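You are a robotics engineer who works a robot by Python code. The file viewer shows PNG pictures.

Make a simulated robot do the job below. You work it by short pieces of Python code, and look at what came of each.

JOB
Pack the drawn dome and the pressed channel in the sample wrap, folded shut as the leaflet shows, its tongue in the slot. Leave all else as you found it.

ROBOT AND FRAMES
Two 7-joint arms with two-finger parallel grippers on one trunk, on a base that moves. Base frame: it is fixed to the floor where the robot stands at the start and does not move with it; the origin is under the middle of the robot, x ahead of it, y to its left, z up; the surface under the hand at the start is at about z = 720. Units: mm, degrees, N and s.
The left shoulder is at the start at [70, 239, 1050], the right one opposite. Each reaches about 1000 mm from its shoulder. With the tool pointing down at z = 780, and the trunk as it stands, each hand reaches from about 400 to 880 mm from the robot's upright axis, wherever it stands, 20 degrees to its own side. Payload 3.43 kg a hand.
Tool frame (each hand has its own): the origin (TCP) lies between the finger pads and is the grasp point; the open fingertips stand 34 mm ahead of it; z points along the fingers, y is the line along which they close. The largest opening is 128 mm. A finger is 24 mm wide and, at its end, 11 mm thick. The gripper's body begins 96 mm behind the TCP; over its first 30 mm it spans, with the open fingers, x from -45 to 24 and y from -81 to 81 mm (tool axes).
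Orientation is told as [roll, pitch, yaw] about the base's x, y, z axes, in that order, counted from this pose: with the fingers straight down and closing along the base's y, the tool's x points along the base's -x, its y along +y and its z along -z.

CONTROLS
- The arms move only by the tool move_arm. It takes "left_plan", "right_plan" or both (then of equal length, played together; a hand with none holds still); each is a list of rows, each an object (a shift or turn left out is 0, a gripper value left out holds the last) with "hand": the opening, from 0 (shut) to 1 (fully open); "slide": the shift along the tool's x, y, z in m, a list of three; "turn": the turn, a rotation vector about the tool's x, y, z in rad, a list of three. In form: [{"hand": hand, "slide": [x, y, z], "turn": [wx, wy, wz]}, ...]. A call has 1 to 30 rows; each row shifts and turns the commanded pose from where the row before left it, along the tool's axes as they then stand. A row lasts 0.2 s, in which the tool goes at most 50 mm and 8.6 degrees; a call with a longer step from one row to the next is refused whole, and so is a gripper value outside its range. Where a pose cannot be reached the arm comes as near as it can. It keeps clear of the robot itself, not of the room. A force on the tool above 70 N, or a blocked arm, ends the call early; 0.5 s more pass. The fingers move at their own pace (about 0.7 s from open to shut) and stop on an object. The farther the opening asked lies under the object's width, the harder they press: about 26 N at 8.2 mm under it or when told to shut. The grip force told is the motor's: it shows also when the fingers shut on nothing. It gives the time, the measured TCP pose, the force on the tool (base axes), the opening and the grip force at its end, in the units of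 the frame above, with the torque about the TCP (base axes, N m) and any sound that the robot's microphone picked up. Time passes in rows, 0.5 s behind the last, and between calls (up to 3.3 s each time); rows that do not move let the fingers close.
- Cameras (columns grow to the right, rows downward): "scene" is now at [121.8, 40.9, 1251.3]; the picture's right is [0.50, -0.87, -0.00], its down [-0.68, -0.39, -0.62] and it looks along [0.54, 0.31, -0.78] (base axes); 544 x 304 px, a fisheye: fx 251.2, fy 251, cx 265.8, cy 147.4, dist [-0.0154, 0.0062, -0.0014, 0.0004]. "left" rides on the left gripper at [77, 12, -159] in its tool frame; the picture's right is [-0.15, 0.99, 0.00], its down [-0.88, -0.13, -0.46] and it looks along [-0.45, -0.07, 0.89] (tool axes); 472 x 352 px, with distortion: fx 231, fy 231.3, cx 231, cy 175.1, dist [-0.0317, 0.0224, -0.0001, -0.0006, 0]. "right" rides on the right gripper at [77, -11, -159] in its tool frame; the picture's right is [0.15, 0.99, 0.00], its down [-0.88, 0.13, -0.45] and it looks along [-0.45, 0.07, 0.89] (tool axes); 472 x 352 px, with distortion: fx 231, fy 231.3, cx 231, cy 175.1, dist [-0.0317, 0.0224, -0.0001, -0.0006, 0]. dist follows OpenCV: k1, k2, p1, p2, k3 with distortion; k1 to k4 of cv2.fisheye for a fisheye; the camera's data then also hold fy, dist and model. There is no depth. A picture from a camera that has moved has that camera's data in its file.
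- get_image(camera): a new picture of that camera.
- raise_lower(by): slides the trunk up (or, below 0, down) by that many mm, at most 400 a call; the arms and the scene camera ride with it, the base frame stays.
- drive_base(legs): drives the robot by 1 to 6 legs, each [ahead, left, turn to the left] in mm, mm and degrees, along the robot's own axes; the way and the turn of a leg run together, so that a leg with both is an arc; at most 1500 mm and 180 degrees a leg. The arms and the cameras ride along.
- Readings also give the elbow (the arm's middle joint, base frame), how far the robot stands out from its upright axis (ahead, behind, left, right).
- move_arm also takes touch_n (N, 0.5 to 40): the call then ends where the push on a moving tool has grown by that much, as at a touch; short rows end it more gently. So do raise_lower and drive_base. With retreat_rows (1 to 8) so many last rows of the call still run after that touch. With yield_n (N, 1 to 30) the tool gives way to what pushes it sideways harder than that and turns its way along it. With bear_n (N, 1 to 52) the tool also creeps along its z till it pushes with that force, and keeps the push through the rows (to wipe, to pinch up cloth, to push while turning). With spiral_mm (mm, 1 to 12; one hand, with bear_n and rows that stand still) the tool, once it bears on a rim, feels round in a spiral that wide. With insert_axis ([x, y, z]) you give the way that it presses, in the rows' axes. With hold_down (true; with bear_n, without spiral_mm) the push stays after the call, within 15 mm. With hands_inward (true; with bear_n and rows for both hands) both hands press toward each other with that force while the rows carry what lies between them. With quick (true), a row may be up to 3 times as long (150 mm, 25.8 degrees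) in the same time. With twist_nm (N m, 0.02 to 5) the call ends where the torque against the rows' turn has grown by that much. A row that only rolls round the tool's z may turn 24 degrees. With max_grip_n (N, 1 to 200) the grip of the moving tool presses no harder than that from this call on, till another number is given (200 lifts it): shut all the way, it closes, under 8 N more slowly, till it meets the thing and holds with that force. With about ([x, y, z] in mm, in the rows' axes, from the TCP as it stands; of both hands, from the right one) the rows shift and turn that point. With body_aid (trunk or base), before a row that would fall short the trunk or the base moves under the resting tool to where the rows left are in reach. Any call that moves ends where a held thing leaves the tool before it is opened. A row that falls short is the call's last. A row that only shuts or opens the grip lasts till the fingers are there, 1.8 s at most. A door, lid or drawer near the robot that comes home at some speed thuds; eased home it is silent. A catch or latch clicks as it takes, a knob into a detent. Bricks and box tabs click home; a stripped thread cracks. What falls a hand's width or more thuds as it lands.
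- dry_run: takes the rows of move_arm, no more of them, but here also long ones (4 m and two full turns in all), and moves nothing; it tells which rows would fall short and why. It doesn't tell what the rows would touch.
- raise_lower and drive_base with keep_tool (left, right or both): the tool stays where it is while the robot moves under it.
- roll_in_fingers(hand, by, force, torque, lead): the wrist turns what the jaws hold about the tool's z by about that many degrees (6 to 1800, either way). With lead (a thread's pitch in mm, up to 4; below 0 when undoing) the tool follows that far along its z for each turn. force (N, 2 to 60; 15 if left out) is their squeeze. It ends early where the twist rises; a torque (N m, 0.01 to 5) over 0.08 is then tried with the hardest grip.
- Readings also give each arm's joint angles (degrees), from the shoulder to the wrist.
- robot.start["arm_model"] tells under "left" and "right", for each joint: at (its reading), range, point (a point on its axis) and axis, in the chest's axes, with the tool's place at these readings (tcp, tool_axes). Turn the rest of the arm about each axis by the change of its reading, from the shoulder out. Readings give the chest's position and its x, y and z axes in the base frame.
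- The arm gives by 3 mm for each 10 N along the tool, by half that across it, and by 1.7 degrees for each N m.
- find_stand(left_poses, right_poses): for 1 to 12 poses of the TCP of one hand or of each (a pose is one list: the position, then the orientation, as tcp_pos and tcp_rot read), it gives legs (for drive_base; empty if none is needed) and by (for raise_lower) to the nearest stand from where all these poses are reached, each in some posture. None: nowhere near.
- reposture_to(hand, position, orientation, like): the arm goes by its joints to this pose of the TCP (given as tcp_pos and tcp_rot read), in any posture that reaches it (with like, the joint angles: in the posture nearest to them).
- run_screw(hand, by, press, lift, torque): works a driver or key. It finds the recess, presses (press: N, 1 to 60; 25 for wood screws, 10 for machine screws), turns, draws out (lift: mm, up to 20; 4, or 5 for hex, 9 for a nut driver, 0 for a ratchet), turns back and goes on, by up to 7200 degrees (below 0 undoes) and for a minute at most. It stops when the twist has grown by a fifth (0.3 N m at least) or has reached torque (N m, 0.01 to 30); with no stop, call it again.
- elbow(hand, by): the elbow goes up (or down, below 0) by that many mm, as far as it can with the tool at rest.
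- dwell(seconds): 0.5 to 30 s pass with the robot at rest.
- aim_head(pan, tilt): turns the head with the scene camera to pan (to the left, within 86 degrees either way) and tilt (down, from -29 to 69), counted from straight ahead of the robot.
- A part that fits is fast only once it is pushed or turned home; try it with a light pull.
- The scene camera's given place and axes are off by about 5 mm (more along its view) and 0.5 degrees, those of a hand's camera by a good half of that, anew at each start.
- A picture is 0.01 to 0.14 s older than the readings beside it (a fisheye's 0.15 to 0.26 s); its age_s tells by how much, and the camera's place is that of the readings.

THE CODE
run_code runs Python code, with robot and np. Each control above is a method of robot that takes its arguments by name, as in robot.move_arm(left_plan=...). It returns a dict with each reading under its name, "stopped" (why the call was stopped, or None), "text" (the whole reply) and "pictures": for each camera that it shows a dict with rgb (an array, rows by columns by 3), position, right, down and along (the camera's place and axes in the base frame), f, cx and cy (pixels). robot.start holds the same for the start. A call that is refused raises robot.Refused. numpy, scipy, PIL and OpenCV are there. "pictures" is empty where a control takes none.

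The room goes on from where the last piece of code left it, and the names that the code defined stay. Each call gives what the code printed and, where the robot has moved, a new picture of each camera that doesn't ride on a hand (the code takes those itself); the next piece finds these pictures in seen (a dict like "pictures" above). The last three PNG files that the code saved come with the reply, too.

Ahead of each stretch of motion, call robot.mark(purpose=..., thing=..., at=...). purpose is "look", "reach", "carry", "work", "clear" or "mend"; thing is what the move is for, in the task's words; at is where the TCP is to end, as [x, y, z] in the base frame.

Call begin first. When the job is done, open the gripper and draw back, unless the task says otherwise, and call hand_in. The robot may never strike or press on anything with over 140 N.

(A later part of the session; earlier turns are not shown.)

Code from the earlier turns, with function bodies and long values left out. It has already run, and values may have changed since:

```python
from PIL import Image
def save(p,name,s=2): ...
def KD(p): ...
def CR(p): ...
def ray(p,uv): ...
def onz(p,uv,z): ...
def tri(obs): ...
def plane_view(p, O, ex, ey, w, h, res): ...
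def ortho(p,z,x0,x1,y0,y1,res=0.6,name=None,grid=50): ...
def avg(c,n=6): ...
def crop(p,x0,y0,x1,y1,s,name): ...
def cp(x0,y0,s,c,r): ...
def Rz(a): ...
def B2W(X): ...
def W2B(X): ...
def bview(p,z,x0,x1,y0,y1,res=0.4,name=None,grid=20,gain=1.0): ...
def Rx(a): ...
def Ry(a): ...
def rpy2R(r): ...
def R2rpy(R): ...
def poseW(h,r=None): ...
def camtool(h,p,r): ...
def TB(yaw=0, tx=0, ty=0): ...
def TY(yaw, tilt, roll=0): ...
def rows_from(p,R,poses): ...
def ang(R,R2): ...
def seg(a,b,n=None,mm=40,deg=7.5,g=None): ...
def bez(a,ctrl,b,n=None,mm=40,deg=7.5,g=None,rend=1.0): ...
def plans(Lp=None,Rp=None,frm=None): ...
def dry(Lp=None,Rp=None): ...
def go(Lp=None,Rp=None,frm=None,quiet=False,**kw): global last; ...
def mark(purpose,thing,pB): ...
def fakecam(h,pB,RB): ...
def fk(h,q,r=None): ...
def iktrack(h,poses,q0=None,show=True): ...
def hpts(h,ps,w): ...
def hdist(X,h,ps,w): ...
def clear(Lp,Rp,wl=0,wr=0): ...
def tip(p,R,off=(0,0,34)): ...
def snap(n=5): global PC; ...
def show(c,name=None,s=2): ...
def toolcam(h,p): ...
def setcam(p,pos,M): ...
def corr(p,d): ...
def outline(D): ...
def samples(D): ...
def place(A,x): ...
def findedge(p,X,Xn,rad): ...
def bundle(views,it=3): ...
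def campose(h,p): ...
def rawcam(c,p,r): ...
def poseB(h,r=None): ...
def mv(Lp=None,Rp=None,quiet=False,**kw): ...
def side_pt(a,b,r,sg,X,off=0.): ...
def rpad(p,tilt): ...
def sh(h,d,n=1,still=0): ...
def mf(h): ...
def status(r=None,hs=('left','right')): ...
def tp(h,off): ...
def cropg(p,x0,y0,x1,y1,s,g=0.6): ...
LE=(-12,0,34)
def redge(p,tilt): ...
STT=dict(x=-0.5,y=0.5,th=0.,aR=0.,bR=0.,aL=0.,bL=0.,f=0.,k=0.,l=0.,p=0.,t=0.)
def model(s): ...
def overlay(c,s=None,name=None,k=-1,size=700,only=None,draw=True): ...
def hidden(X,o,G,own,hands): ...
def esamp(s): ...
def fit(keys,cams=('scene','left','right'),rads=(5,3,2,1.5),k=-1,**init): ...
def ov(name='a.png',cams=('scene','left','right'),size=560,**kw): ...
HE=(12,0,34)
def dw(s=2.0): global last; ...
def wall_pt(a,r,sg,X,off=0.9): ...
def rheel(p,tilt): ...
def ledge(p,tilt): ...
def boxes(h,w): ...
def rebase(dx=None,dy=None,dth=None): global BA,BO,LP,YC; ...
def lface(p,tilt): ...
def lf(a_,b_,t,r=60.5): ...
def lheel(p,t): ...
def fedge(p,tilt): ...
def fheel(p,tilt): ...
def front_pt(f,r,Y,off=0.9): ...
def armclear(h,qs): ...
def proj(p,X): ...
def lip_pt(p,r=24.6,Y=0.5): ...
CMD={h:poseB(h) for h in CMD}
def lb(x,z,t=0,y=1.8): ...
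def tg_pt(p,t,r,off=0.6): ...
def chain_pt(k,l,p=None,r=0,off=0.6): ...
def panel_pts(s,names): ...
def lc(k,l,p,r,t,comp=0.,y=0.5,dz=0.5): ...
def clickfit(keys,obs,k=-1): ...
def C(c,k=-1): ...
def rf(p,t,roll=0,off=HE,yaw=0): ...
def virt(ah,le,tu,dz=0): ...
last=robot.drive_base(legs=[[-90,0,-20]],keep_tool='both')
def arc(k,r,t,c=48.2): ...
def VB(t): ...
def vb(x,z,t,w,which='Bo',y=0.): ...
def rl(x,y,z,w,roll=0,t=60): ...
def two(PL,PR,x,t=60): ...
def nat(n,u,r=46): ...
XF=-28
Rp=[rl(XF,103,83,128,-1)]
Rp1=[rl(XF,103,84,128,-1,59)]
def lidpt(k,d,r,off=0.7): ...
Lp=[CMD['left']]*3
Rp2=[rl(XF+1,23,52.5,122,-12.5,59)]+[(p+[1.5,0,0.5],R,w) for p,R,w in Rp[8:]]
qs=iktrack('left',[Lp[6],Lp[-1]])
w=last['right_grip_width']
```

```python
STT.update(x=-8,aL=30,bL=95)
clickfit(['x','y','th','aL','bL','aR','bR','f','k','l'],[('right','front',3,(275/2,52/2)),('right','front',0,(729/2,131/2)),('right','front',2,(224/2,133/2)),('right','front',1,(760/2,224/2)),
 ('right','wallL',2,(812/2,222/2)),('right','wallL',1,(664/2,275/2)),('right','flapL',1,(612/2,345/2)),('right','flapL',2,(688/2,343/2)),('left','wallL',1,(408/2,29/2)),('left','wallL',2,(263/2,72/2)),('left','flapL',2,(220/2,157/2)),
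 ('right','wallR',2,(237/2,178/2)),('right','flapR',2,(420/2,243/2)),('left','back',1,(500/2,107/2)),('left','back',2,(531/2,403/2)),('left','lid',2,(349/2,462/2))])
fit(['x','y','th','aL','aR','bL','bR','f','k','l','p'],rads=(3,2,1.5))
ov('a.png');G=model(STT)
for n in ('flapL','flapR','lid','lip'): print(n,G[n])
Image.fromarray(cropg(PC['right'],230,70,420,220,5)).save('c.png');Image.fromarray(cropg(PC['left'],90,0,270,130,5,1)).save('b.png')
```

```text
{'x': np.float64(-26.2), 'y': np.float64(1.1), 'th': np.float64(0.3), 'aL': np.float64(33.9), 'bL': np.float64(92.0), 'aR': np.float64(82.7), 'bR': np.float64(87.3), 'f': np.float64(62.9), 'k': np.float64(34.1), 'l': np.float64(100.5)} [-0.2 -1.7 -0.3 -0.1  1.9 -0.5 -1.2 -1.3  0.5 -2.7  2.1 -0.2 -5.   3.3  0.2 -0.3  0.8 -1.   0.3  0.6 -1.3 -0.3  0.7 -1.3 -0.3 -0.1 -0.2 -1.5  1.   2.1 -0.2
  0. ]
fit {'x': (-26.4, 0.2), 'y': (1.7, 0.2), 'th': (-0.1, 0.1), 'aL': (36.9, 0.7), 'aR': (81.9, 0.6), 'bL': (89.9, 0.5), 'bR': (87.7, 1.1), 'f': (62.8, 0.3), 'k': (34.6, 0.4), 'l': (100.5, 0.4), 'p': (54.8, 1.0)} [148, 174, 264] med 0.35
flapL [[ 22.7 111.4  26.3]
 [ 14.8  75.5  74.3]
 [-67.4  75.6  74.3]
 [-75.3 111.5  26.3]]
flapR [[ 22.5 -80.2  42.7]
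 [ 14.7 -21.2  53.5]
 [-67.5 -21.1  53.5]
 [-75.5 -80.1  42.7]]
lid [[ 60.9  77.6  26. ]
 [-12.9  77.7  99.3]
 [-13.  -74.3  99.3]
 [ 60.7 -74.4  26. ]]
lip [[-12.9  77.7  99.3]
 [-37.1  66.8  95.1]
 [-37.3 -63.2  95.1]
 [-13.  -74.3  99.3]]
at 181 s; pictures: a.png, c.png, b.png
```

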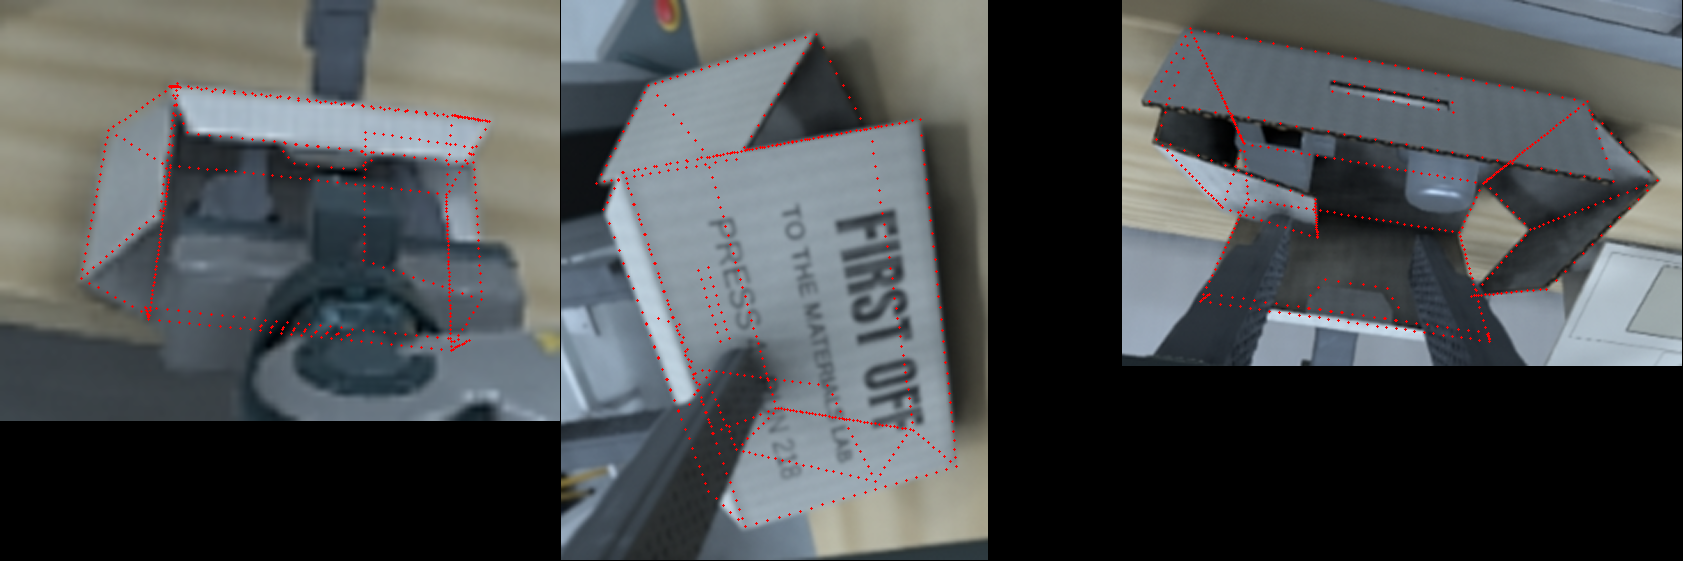

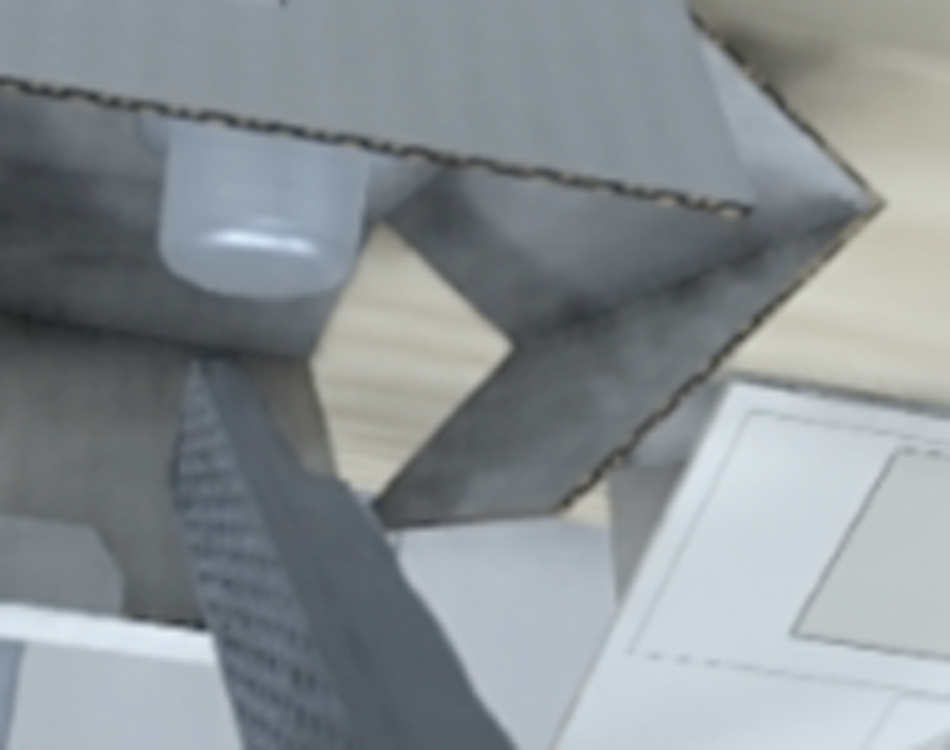

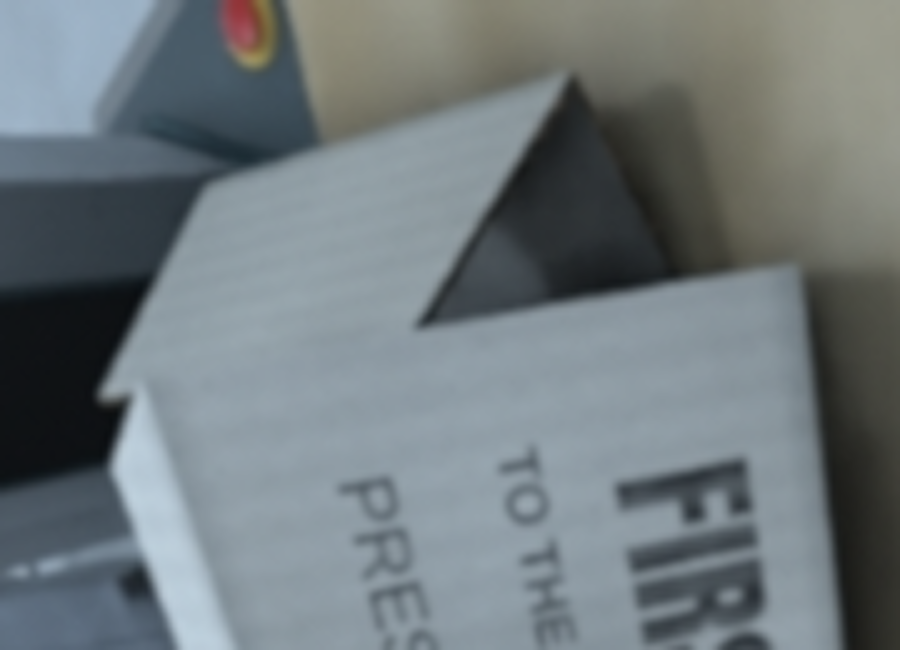

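```python
rebase()
h=CMD['right'][0]+CMD['right'][1]@np.array([12,-30.4,34]);print(h,CMD['left'][0]+CMD['left'][1]@np.array([0,-58,34]))
XF=-2
Lp=[]
for u in (0.15,0.45,0.8,1.0):
    q=lidpt(35+7*u,135-25*u,89);Lp.append(vb(q[0],q[1],30-16*u,94,'Bo',0))
seqs=[((36,62),(-33,50.5)),((42,78),(-33,51.5)),((50,92),(-33,52)),((66,99),(-32,52)),((82,99),(-30,52)),((92,97),(-28,52))]
Rp=[CMD['right']]*2+[two(np.array(a,float),b,XF,60) for a,b in seqs]
print([round(ang(a[1],b[1]),1) for a,b in zip(Rp,Rp[1:])],[round(p[2]) for p in Rp[2:]])
s=dict(STT,k=42,l=68,aL=50,bL=66)
for p in Rp[2:]: print([float(round(hdist(panel_pts(s,n),'right',p,p[2]),1)) for n in (['front'],['flapL'],['lid','lip','tongue'])])
qs=iktrack('right',Rp[2:])
print('front wall poses')
qs=iktrack('right',[rf((-60,0,60),60),rf((-92,0,45),60),rf((-85,0,22),60,off=LE),rf((-52,0,22),60,off=LE),rf((-52,0,22),70,off=LE)])
```

```text
[ -0.1 -33.5  49.7] [24.3 -1.7 90.1]
[np.float64(0.0), np.float64(9.6), np.float64(10.0), np.float64(6.3), np.float64(0.1), np.float64(2.9), np.float64(2.2)] [70, 80, 92, 109, 121, 128]
[41.7, 28.6, 42.0]
[39.2, 25.1, 32.1]
[37.0, 19.5, 24.0]
[37.1, 15.4, 18.9]
[38.4, 13.1, 23.6]
[39.2, 18.2, 30.4]
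right err 0.0 0.0 q [ 71.   7. -98. 129.   8. -97.  99.] elbow [-197. -359.  184.] wrist [-230.  -22.  200.]
right err 0.0 0.0 q [ 68.  10. -95. 131.   6. -91. 104.] elbow [-214. -380.  168.] wrist [-230.  -44.  202.]
right err 0.0 0.0 q [ 66.  12. -93. 132.   5. -87. 107.] elbow [-225. -390.  158.] wrist [-230.  -55.  203.]
right err 0.0 0.0 q [ 67.  10. -92. 131.   6. -88. 107.] elbow [-219. -381.  159.] wrist [-230.  -46.  207.]
right err 0.0 0.0 q [ 68.   8. -93. 130.   7. -91. 106.] elbow [-208. -365.  164.] wrist [-230.  -30.  210.]
right err 0.0 0.0 q [ 68.   6. -94. 129.   7. -93. 105.] elbow [-201. -353.  168.] wrist [-230.  -19.  211.]
front wall poses
right err 0.0 0.0 q [  72.    1. -102.  136.    9. -113.   98.] elbow [-180. -320.  189.] wrist [-288.   -0.  205.]
right err 0.0 0.0 q [  82.   -5. -115.  139.   16. -115.  118.] elbow [-152. -286.  257.] wrist [-320.   -0.  190.]
right err 0.0 0.0 q [  79.   -6. -121.  136.   10. -113.  120.] elbow [-157. -282.  229.] wrist [-325.   -0.  147.]
right err 0.0 0.0 q [  81.   -4. -120.  132.   11. -107.  118.] elbow [-156. -294.  244.] wrist [-292.   -0.  147.]
right err 0.0 0.0 q [  79.   -7. -128.  130.   -1. -113.  122.] elbow [-155. -274.  227.] wrist [-310.   -0.  103.]
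at 181 s; pictures: none, as the robot has not moved
```

```python
seqs=[((35,59),(-33,50.5)),((39,70),(-33,51)),((45,83),(-33,52)),((54,95),(-33,52)),((68,100),(-32,52)),((83,100),(-31,52)),((91,98),(-29,52))]
Rp=[CMD['right']]*2+[two(np.array(a,float),b,XF,60) for a,b in seqs]
print([round(ang(a[1],b[1]),1) for a,b in zip(Rp,Rp[1:])])
mark('mend','left side flap of the sample wrap',Rp[-1][0])
mv(Lp,Rp)
snap();STT.update(aL=48,bL=64,k=41,l=69,p=58)
fit(['x','y','th','aL','aR','bL','bR','f','k','l','p'],rads=(7,5,3,2,1.5))
ov('a.png');save(PC['right'],'c.png')
w=last['right_grip_width'];print(tp('right',(12,w/2,34)),tp('right',(12,-w/2,34)),tp('left',(0,-58,34)),tp('left',(0,47,34)))
G=model(STT);print(G['flapL'],G['flapR'])
```

```text
[np.float64(0.0), np.float64(7.3), np.float64(7.7), np.float64(6.9), np.float64(4.6), np.float64(0.7), np.float64(2.8), np.float64(1.9)]
t 183.8 stopped: None 
  left tcp [117.    0.3 133.9] tip [108.7   0.1 100.9] F [-0.7 -0.4 -0.2] mean None T [0.02, 0.03, -0.02] g 94.2 0.1
     rpy [-14.1  -0.2 -90. ] elbow [ 42. 312. 350.] j [ 93.  34. -89.  85. 105. -97. -16.]
  right tcp [-26.4  20.2 100.6] tip [ 3.2 26.2 84.9] F [0.8 0.  0.4] mean None T [-0.0, 0.02, -0.03] g 128.0 0.1
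     rpy [ 37.6 -54.2 -32. ] elbow [-206. -355.  169.] j [ 68.   6. -94. 130.   7. -94. 106.]
     left meas-cmd [-1.4  0.3  0.8] [-0.2  0.1  0. ]
     right meas-cmd [-0.9 -1.3 -0. ] [-0.1 -0.2 -0.1]
fit {'x': (-1.5, 0.2), 'y': (-4.3, 0.2), 'th': (0.4, 0.1), 'aL': (41.2, 0.4), 'aR': (88.8, 0.6), 'bL': (58.5, 0.5), 'bR': (82.8, 1.1), 'f': (62.2, 0.3), 'k': (44.3, 0.3), 'l': (69.0, 0.3), 'p': (58.3, 0.8)} [152, 163, 319] med 0.3
[-2.8 89.7 98. ] [ -2.8 -29.9  52.3] [ 52.5   0.1 115.1] [154.3   0.1  89.4]
[[ 46.7 103.7  28.8]
 [ 38.8  93.5  87.9]
 [-43.3  92.9  87.9]
 [-51.3 103.   28.8]] [[ 48.1 -80.8  43.1]
 [ 39.7 -21.5  51.9]
 [-42.5 -22.2  51.9]
 [-49.9 -81.6  43.1]]
at 184 s; pictures: scene, a.png, c.png
```

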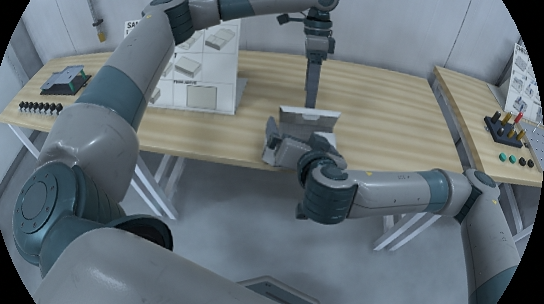

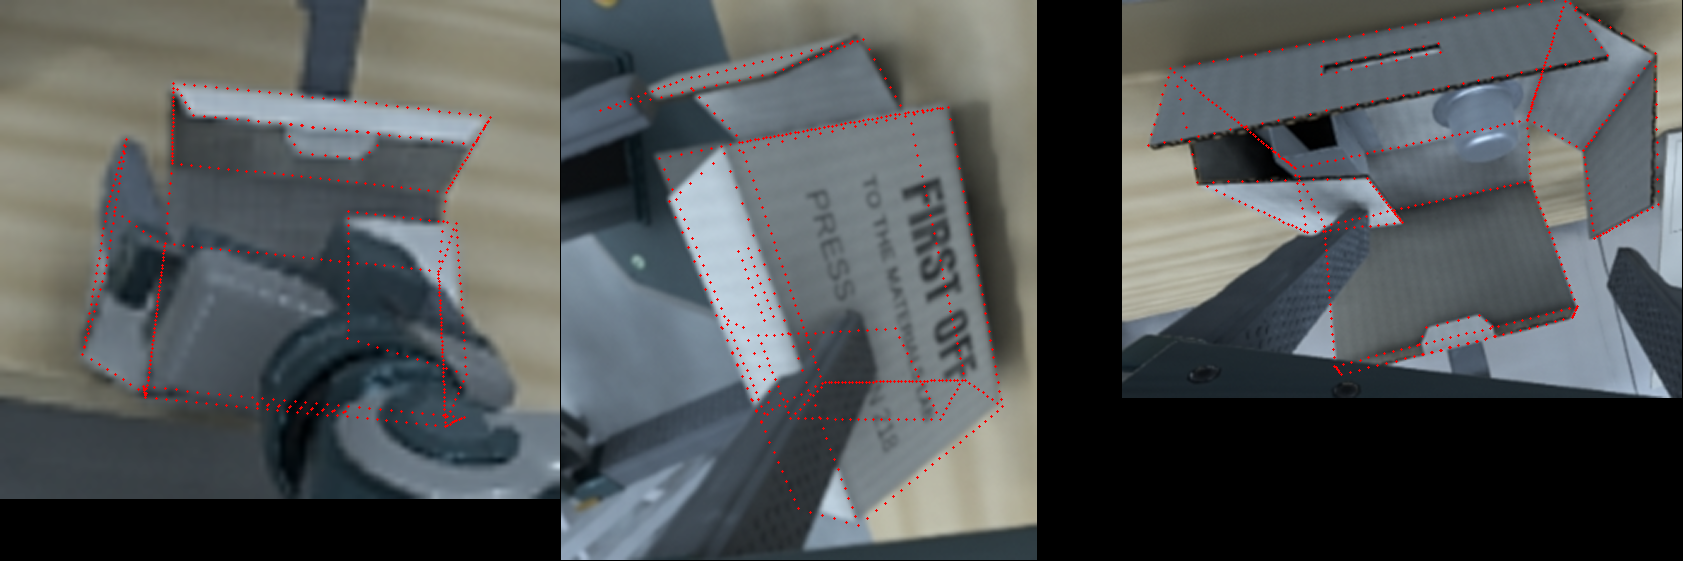

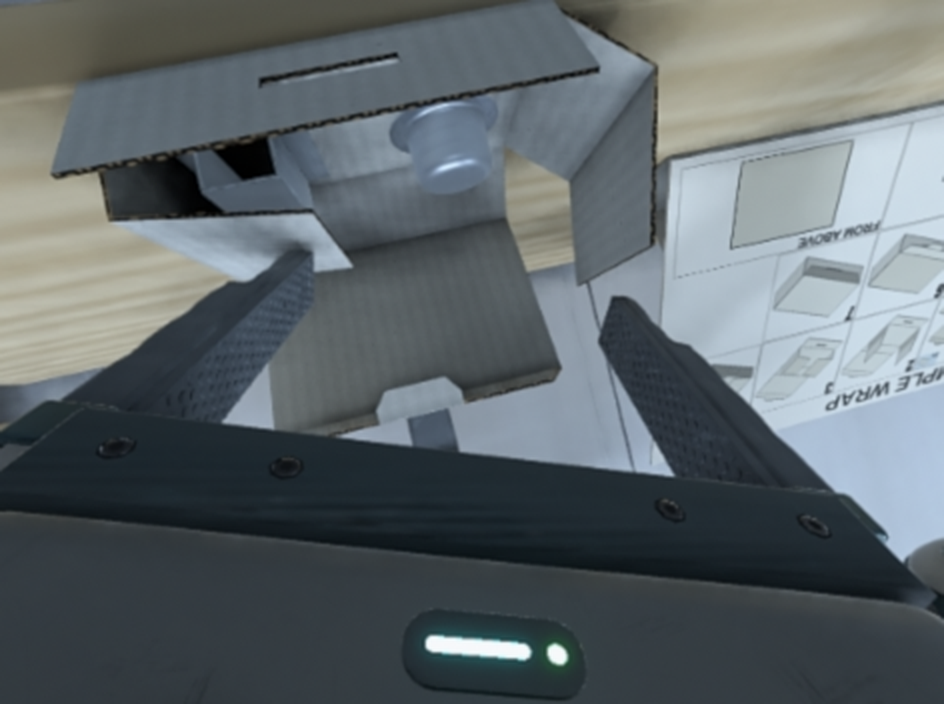

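```python
seqs=[((98,92),(-23.5,52)),((101.5,79),(-23.7,52)),((98,72.5),(-28.3,51.5))]
for u in np.linspace(0.125,1,8):
    q=nat('L',u,43)+[STT['y']+1,0.3];seqs.append((tuple(q),(-34,51-4*max(0,u-0.5)*2)))
seqs+=[((31,45.5),(-34,45.5))]*2
Rp=[two(np.array(a,float),b,XF,60) for a,b in seqs]
ws=[128]+[p[2] for p in Rp[:-1]];Rp=[(p,R,w) for (p,R,_),w in zip(Rp,ws)];print(np.round(ws))
mark('work','side flaps of the sample wrap',Rp[-1][0])
mv(None,Rp)
snap();STT.update(aL=86,bL=91,aR=86,bR=91)
fit(['x','y','th','aL','aR','bL','bR','f','k','l','p'],rads=(7,5,3,2,1.5))
ov('a.png');save(PC['right'],'c.png')
w=last['right_grip_width'];print(tp('right',(12,w/2,34)),tp('right',(12,-w/2,34)),tp('left',(0,-58,34)),tp('left',(0,47,34)))
G=model(STT);print(G['flapL'],G['flapR'])
```

```text
[128. 128. 128. 128. 124. 115. 105.  96.  87.  79.  72.  65.  65.]
t 186.7 stopped: None 
  left tcp [117.    0.4 133.8] tip [108.7   0.2 100.8] F [-0.7  0.2  0.4] mean None T [-0.02, 0.04, -0.01] g 94.2 0.0
  right tcp [-26.8  -1.7  72.1] tip [ 2.7 -1.6 55.1] F [-0.4 -0.1  0. ] mean None T [-0.01, -0.02, -0.02] g 65.2 0.0
     rpy [  0.1 -60.    0. ] elbow [-182. -337.  197.] j [  73.    3. -102.  128.    9. -102.   96.]
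     right meas-cmd [-1.3 -0.2 -0.8] [ 0.1 -0.   0.2]
fit {'x': (-1.9, 0.2), 'y': (-2.4, 0.2), 'th': (0.3, 0.2), 'aL': (83.1, 0.5), 'aR': (84.9, 0.5), 'bL': (96.5, 0.8), 'bR': (92.3, 0.7), 'f': (62.7, 0.3), 'k': (44.0, 0.3), 'l': (69.3, 0.4), 'p': (58.6, 0.9)} [214, 147, 255] med 0.25
[-3.4 31.  44.8] [ -3.2 -34.2  44.7] [ 52.4   0.3 114.9] [154.3   0.2  89.3]
[[ 46.6  78.9  42.8]
 [ 39.   18.9  43.2]
 [-43.2  18.4  43.2]
 [-51.4  78.3  42.8]] [[ 47.5 -81.9  42.9]
 [ 39.3 -22.   45.9]
 [-42.9 -22.5  45.9]
 [-50.5 -82.5  42.9]]
at 187 s; pictures: scene, a.png, c.png
```

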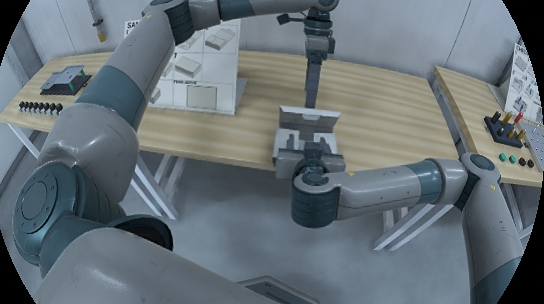

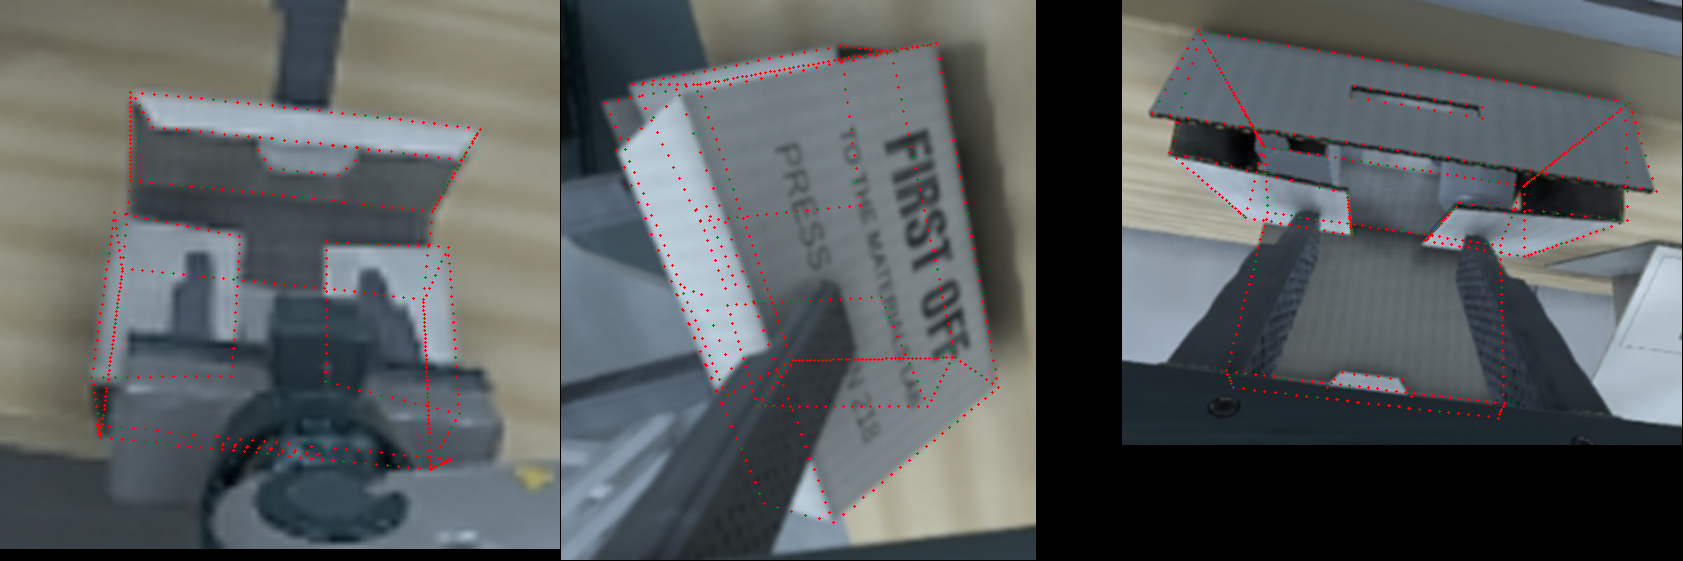

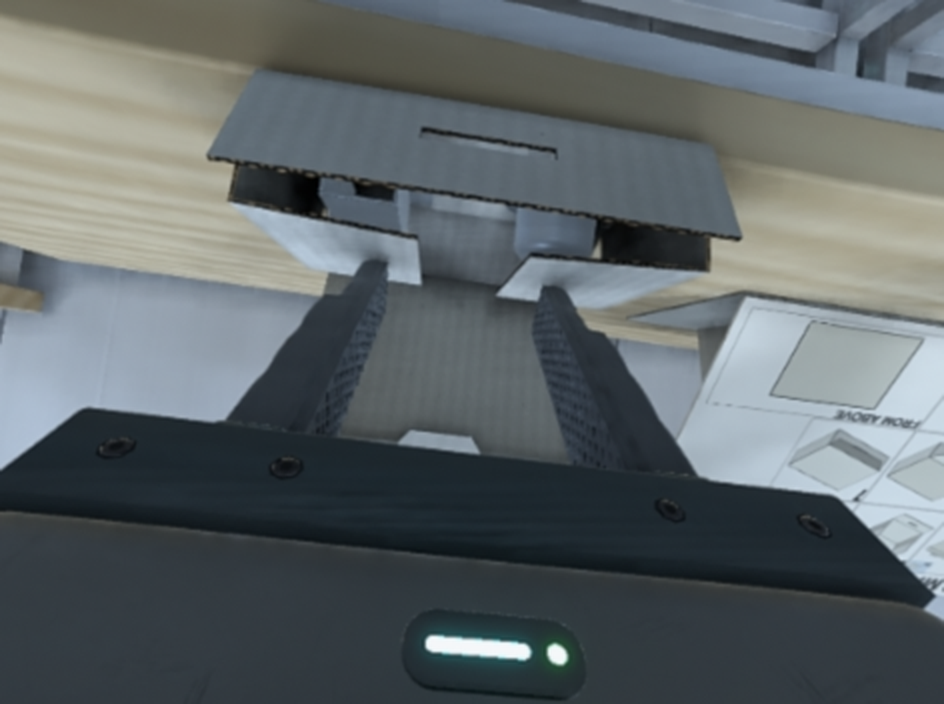

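```python
Lp=[]
for u in (0.1,0.3,0.52,0.74,0.9,1.0):
    q=lidpt(44+9.5*u,112+28*u,89);Lp.append(vb(q[0]+1,q[1]-0.5,14+16*u,94,'Bo',-2.4*u))
clear(Lp,[CMD['right']],94,65)
mark('work','lid of the sample wrap',Lp[-1][0])
mv(Lp,None)
def look(keys=('x','y','th','aL','aR','bL','bR','f','k','l','p'),rads=(6,5,3,2,1.5),**init):
    snap();STT.update(init);fit(list(keys),rads=rads)
    ov('a.png');save(PC['left'],'b.png');save(PC['right'],'c.png')
    w=last['right_grip_width'];wl=last['left_grip_width']
    print('R heel',tp('right',HE),'LE',tp('right',LE),'L Bo',tp('left',(0,-wl/2-11,34)),'Bi',tp('left',(0,-wl/2,34)),'A',tp('left',(0,wl/2,34)))
look(k=53,l=87)
```

```text
min clearance hand-hand, L-leaflet, R-leaflet, L z, R z: [ 30.  103.8 210.4  35.4  45.5]
t 188.3 stopped: None 
  left tcp [74.8 -3.1 94.2] tip [57.7 -3.2 64.8] F [0.3 0.1 0.1] mean None T [0.05, 0.02, 0.01] g 94.2 0.0
     rpy [-30.2  -0.1 -89.9] elbow [ 42. 301. 306.] j [  86.   33.  -88.   80.  115. -100.  -18.]
  right tcp [-26.6  -1.7  72.2] tip [ 2.8 -1.7 55.2] F [ 0.5 -0.2  0.8] mean None T [0.02, -0.01, 0.0] g 65.2 0.1
     left meas-cmd [-1.  -0.7  0.3] [-0.1  0.2  0.1]
fit {'x': (-1.6, 0.2), 'y': (-2.7, 0.2), 'th': (0.3, 0.2), 'aL': (83.5, 0.4), 'aR': (85.1, 0.6), 'bL': (95.0, 0.8), 'bR': (92.0, 0.8), 'f': (62.5, 0.3), 'k': (56.6, 0.4), 'l': (82.7, 0.5), 'p': (59.2, 1.1)} [106, 146, 246] med 0.3
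R heel [-3.2 -1.7 44.8] LE [ 8.8 -1.7 65.6] L Bo [ 7.5 -3.3 94.1] Bi [17.  -3.3 88.5] A [98.4 -3.2 41.1]
at 188 s; pictures: scene, a.png, b.png, c.png
```

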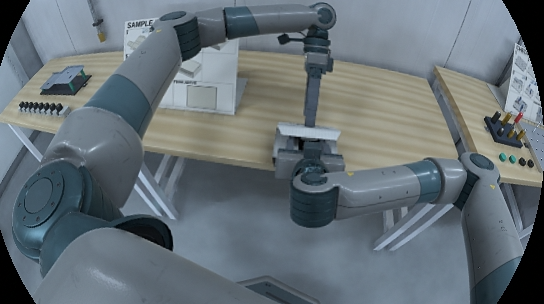

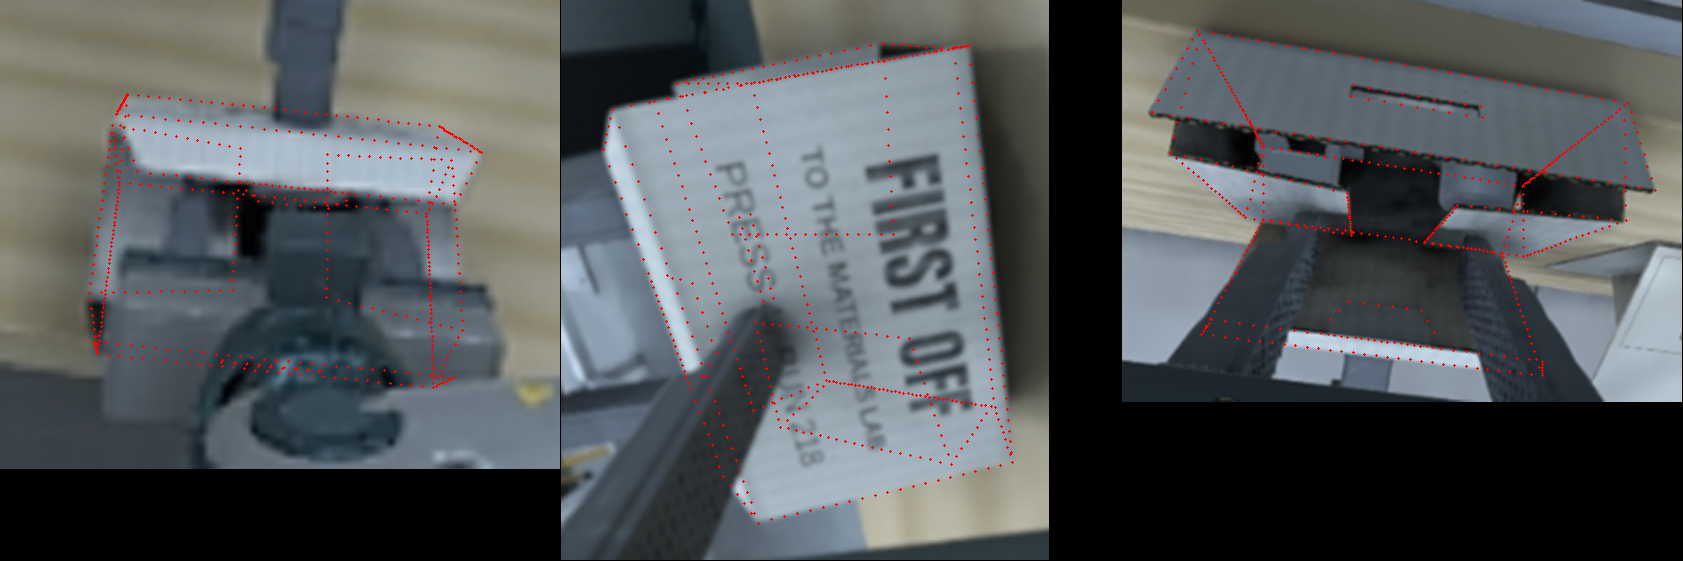

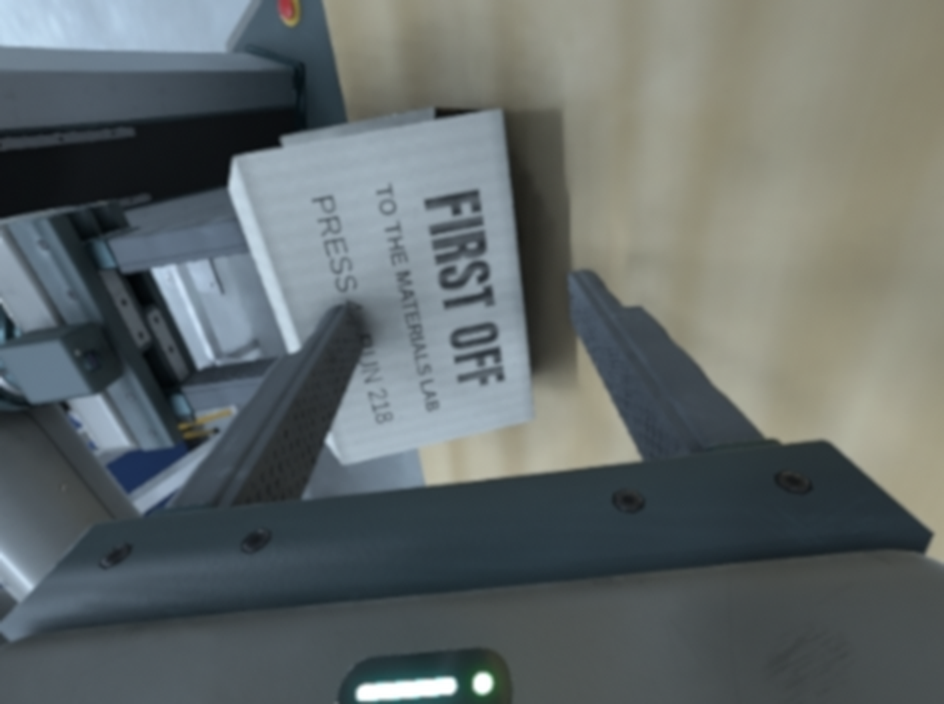

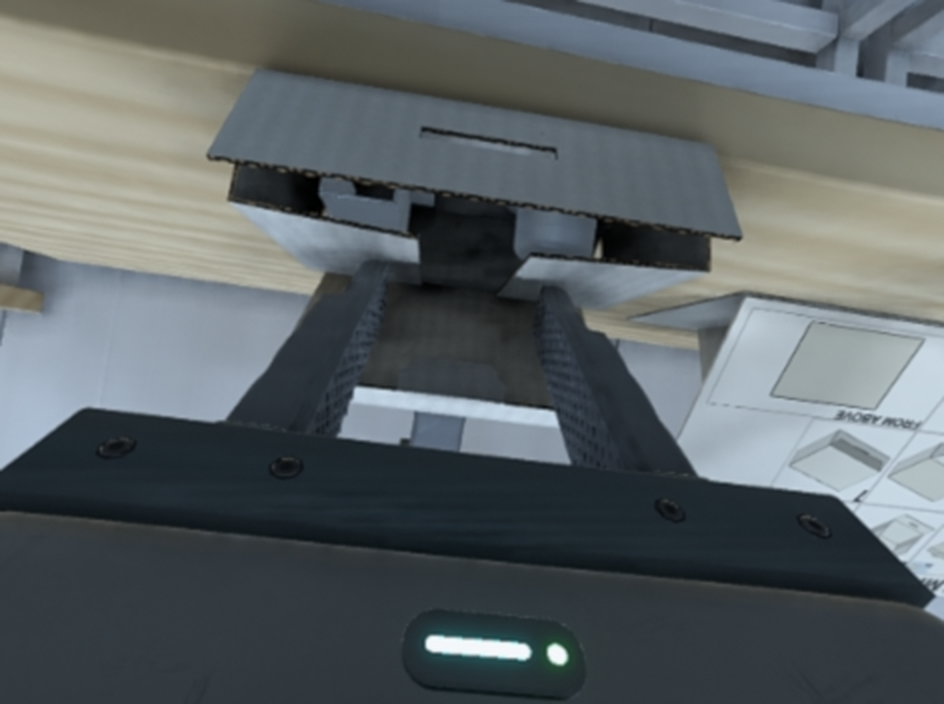

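```python
rebase()
print(CMD['right'][0]+CMD['right'][1]@np.array(HE),CMD['left'][0]+CMD['left'][1]@np.array([0,-58,34]))
Rp=[rf((x+1.2,0.5,z+0.6),t) for x,z,t in ((-12,50.5,60),(-28,57.5,60),(-46,61,58),(-66,55,55),(-79,43,54),(-87,28,54),(-88,15,55),(-85,6,57),(-79,3.5,59))]
Lp=[]
for k,d in ((55,139.5),(56,141.5),(57.5,144.5),(59,147.5),(60,149.5)):
    q=lidpt(k,d,88);Lp.append(vb(q[0]+1,q[1]-0.8,30,94,'Bo',0.4))
print([float(round(hdist(panel_pts(STT,['front']),'right',p,65),1)) for p in Rp])
print([(p[0]+p[1]@np.array([0,-58,34])) for p in Lp])
qs=iktrack('right',Rp[2:]);dry(Lp,Rp)
for p in Rp[-3:]:
    Q=hpts('right',p,65);print(Q[Q[:,2]<0][:,0].max() if (Q[:,2]<0).any() else None)
```

```text
[-0.4  1.2 45.5] [10.1  0.3 93.4]
[40.6, 38.6, 33.0, 17.7, 8.5, 6.2, 4.1, 5.7, 1.9]
[array([10.8,  0.4, 93.7]), array([ 8.2,  0.4, 91.8]), array([ 4.4,  0.4, 88.8]), array([ 0.8,  0.4, 85.6]), array([-1.5,  0.4, 83.4])]
right err 0.0 0.0 q [  73.    2. -100.  134.   13. -110.   97.] elbow [-179. -326.  199.] wrist [-267.    0.  215.]
right err 0.0 0.0 q [  72.    2.  -99.  136.   16. -112.   98.] elbow [-180. -322.  194.] wrist [-279.    0.  220.]
right err 0.0 0.0 q [  71.    1. -101.  137.   16. -113.   99.] elbow [-182. -319.  186.] wrist [-289.    0.  212.]
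right err 0.0 0.0 q [  70.    1. -103.  137.   13. -113.  100.] elbow [-185. -318.  176.] wrist [-297.    0.  197.]
right err 0.0 0.0 q [  69.    1. -106.  136.   10. -112.  101.] elbow [-189. -318.  168.] wrist [-301.    0.  180.]
right err 0.0 0.0 q [  68.    1. -109.  136.    6. -112.  101.] elbow [-191. -318.  163.] wrist [-304.    0.  164.]
right err 0.0 0.0 q [  68.    2. -110.  135.    3. -111.  102.] elbow [-191. -319.  162.] wrist [-303.    0.  153.]
every row is in reach
None
None
None
at 188 s; pictures: scene
```

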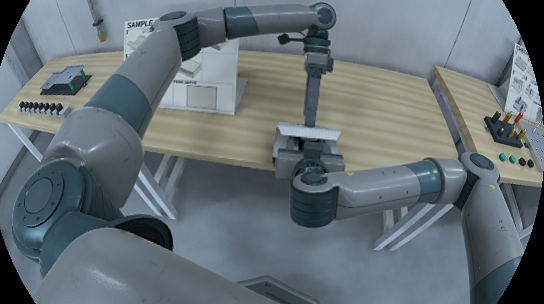

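```python
Lp[0]=CMD['left']
mark('reach','front wall of the sample wrap',Rp[-1][0])
mv(Lp,Rp)
look(k=58,l=90,aL=80,bL=86,aR=80,bR=86)
```

```text
t 190.5 stopped: None 
  left tcp [64.8 -0.3 85.2] tip [47.6 -0.4 55.9] F [-0.   0.8  0.2] mean None T [0.05, 0.03, -0.06] g 94.2 0.0
     rpy [-30.4   0.  -89.9] elbow [ 47. 307. 299.] j [ 85.  34. -88.  83. 115. -98. -16.]
  right tcp [-101.4    0.1   32. ] tip [-72.4  -0.   14.4] F [-0.8  0.1  0.6] mean None T [-0.04, 0.01, -0.08] g 65.2 0.0
     rpy [ -0.8 -58.7   0.7] elbow [-195. -317.  158.] j [  68.    2. -110.  135.    3. -112.  100.]
     left meas-cmd [-0.9 -0.7  1.4] [0.  0.4 0.1]
     right meas-cmd [-0.7 -0.4  0.1] [-0.4  0.2  0. ]
fit {'x': (3.6, 0.6), 'y': (-1.2, 0.2), 'th': (-1.6, 0.2), 'aL': (69.7, 0.5), 'aR': (73.7, 1.2), 'bL': (78.3, 2.4), 'bR': (80.0, 1.8), 'f': (48.2, 1.1), 'k': (68.2, 0.8), 'l': (86.8, 0.7), 'p': (74.9, 1.7)} [249, 129, 77] med 0.43
R heel [-78.6  -0.1   4.1] LE [-66.1   0.   24.7] L Bo [-2.5 -0.5 85.3] Bi [ 7.  -0.5 79.7] A [88.3 -0.3 32.1]
at 191 s; pictures: scene, a.png, b.png, c.png
```

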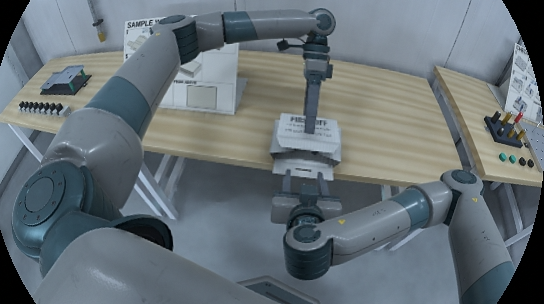

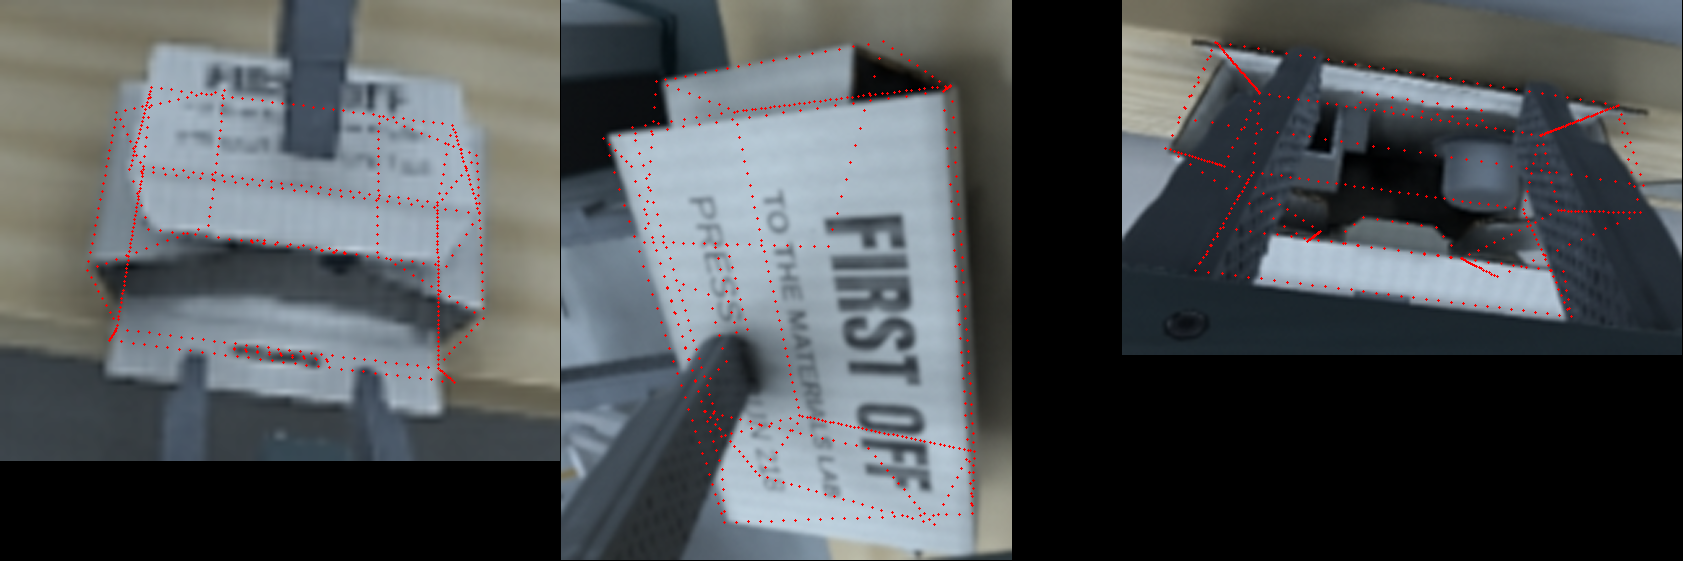

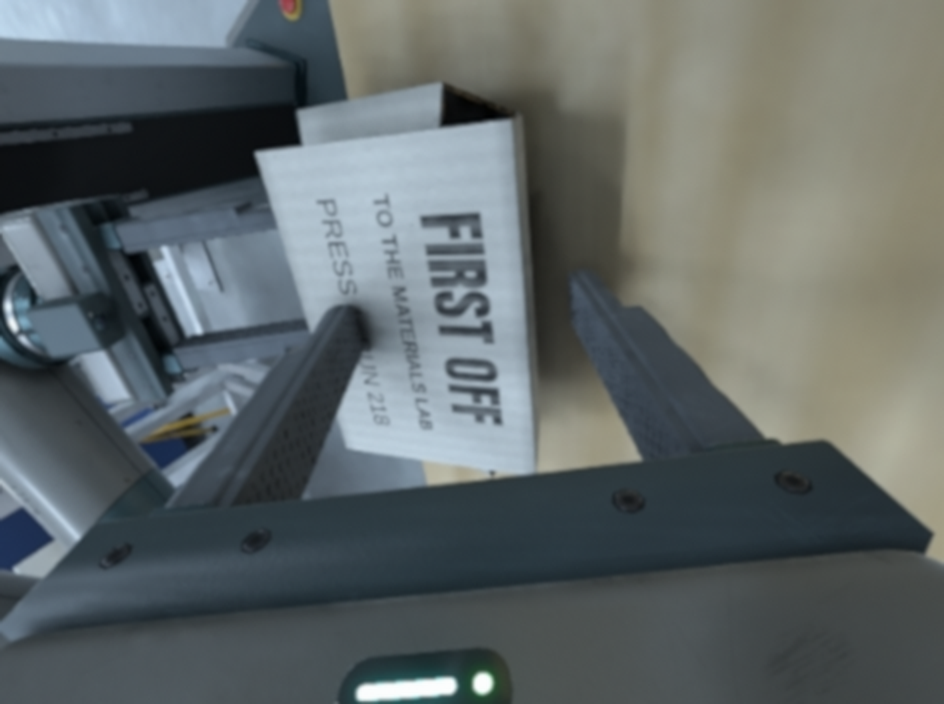

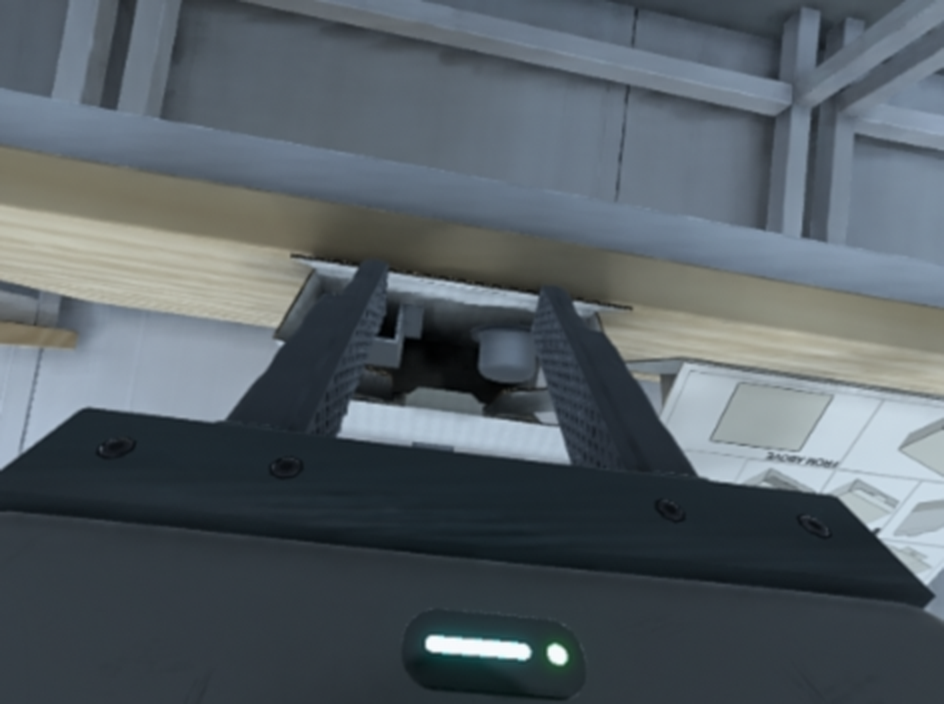

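```python
_model0=model if '_model0' not in globals() else _model0
def model(s):
    G=_model0(dict(s,x=0,y=0,th=0));pv=np.array([-51,0,0.5]);R=Ry(-s.get('pi',0))
    return {k:((v-pv)@R.T+pv+[0,0,s.get('z',0)])@Rz(s['th']).T+[s['x'],s['y'],0] for k,v in G.items()}
STT.update(pi=15,z=0,x=0,y=0,th=0,f=-10,k=65,l=85,p=59,aL=75,bL=85,aR=75,bR=85)
clickfit(['x','y','th','pi','aL','bL','f','k','l'],[('right','front',2,(291/2,256/2)),('right','front',1,(632/2,308/2)),
 ('left','wallL',1,(443/2,83/2)),('left','wallL',2,(298/2,110/2)),('left','back',1,(513/2,119/2)),('left','back',2,(533/2,472/2)),('left','lid',2,(349/2,448/2)),('left','lid',1,(255/2,151/2)),('scene','front',1,(272,173)),('scene','front',2,(333,180))])
fit(['x','y','th','pi','aL','aR','bL','bR','f','k','l','p'],rads=(4,3,2,1.5))
ov('a.png');G=model(STT)
for n in ('floor','front','lid','lip','flapL'): print(n,G[n])
Image.fromarray(cropg(PC['right'],120,110,340,240,5)).save('c.png');Image.fromarray(cropg(PC['scene'],255,95,360,205,8,1)).save('b.png')
```

```text
{'x': np.float64(16.9), 'y': np.float64(-1.3), 'th': np.float64(-1.7), 'pi': np.float64(11.8), 'aL': np.float64(71.5), 'bL': np.float64(2131.1), 'f': np.float64(22.2), 'k': np.float64(57.7), 'l': np.float64(98.4)} [-0.6 -0.6  1.5  0.5  0.3 -0.1 -0.   0.2 -0.7 -0.   1.1  0.7 -0.8  0.1  0.5  0.2  0.1 -1.  -0.1 -0.5]
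fit {'x': (13.3, 0.5), 'y': (-1.1, 0.2), 'th': (-1.6, 0.2), 'pi': (12.6, 0.3), 'aL': (70.8, 0.3), 'aR': (75.0, 0.9), 'bL': (2130.2, 1.7), 'bR': (79.1, 1.3), 'f': (24.8, 0.5), 'k': (52.0, 1.2), 'l': (103.0, 1.0), 'p': (60.2, 1.4)} [317, 122, 149] med 0.23
floor [[-39.9 -75.6   1. ]
 [ 59.6 -78.5  23.2]
 [ 64.   73.5  23.2]
 [-35.6  76.3   1. ]]
front [[-35.6  76.3   1. ]
 [-77.3  77.5  10. ]
 [-81.6 -74.4  10. ]
 [-39.9 -75.6   1. ]]
lid [[ 82.9  72.9  62.9]
 [-18.7  75.8  85.4]
 [-23.  -76.1  85.4]
 [ 78.5 -79.   62.9]]
lip [[-18.7  75.8  85.4]
 [-35.5  65.3  67.1]
 [-39.2 -64.6  67.1]
 [-23.  -76.1  85.4]]
flapL [[ 53.7  87.6  61.6]
 [ 38.8 133.3  98.3]
 [-41.4 135.6  80.4]
 [-41.9  90.3  40.2]]
at 191 s; pictures: a.png, c.png, b.png
```

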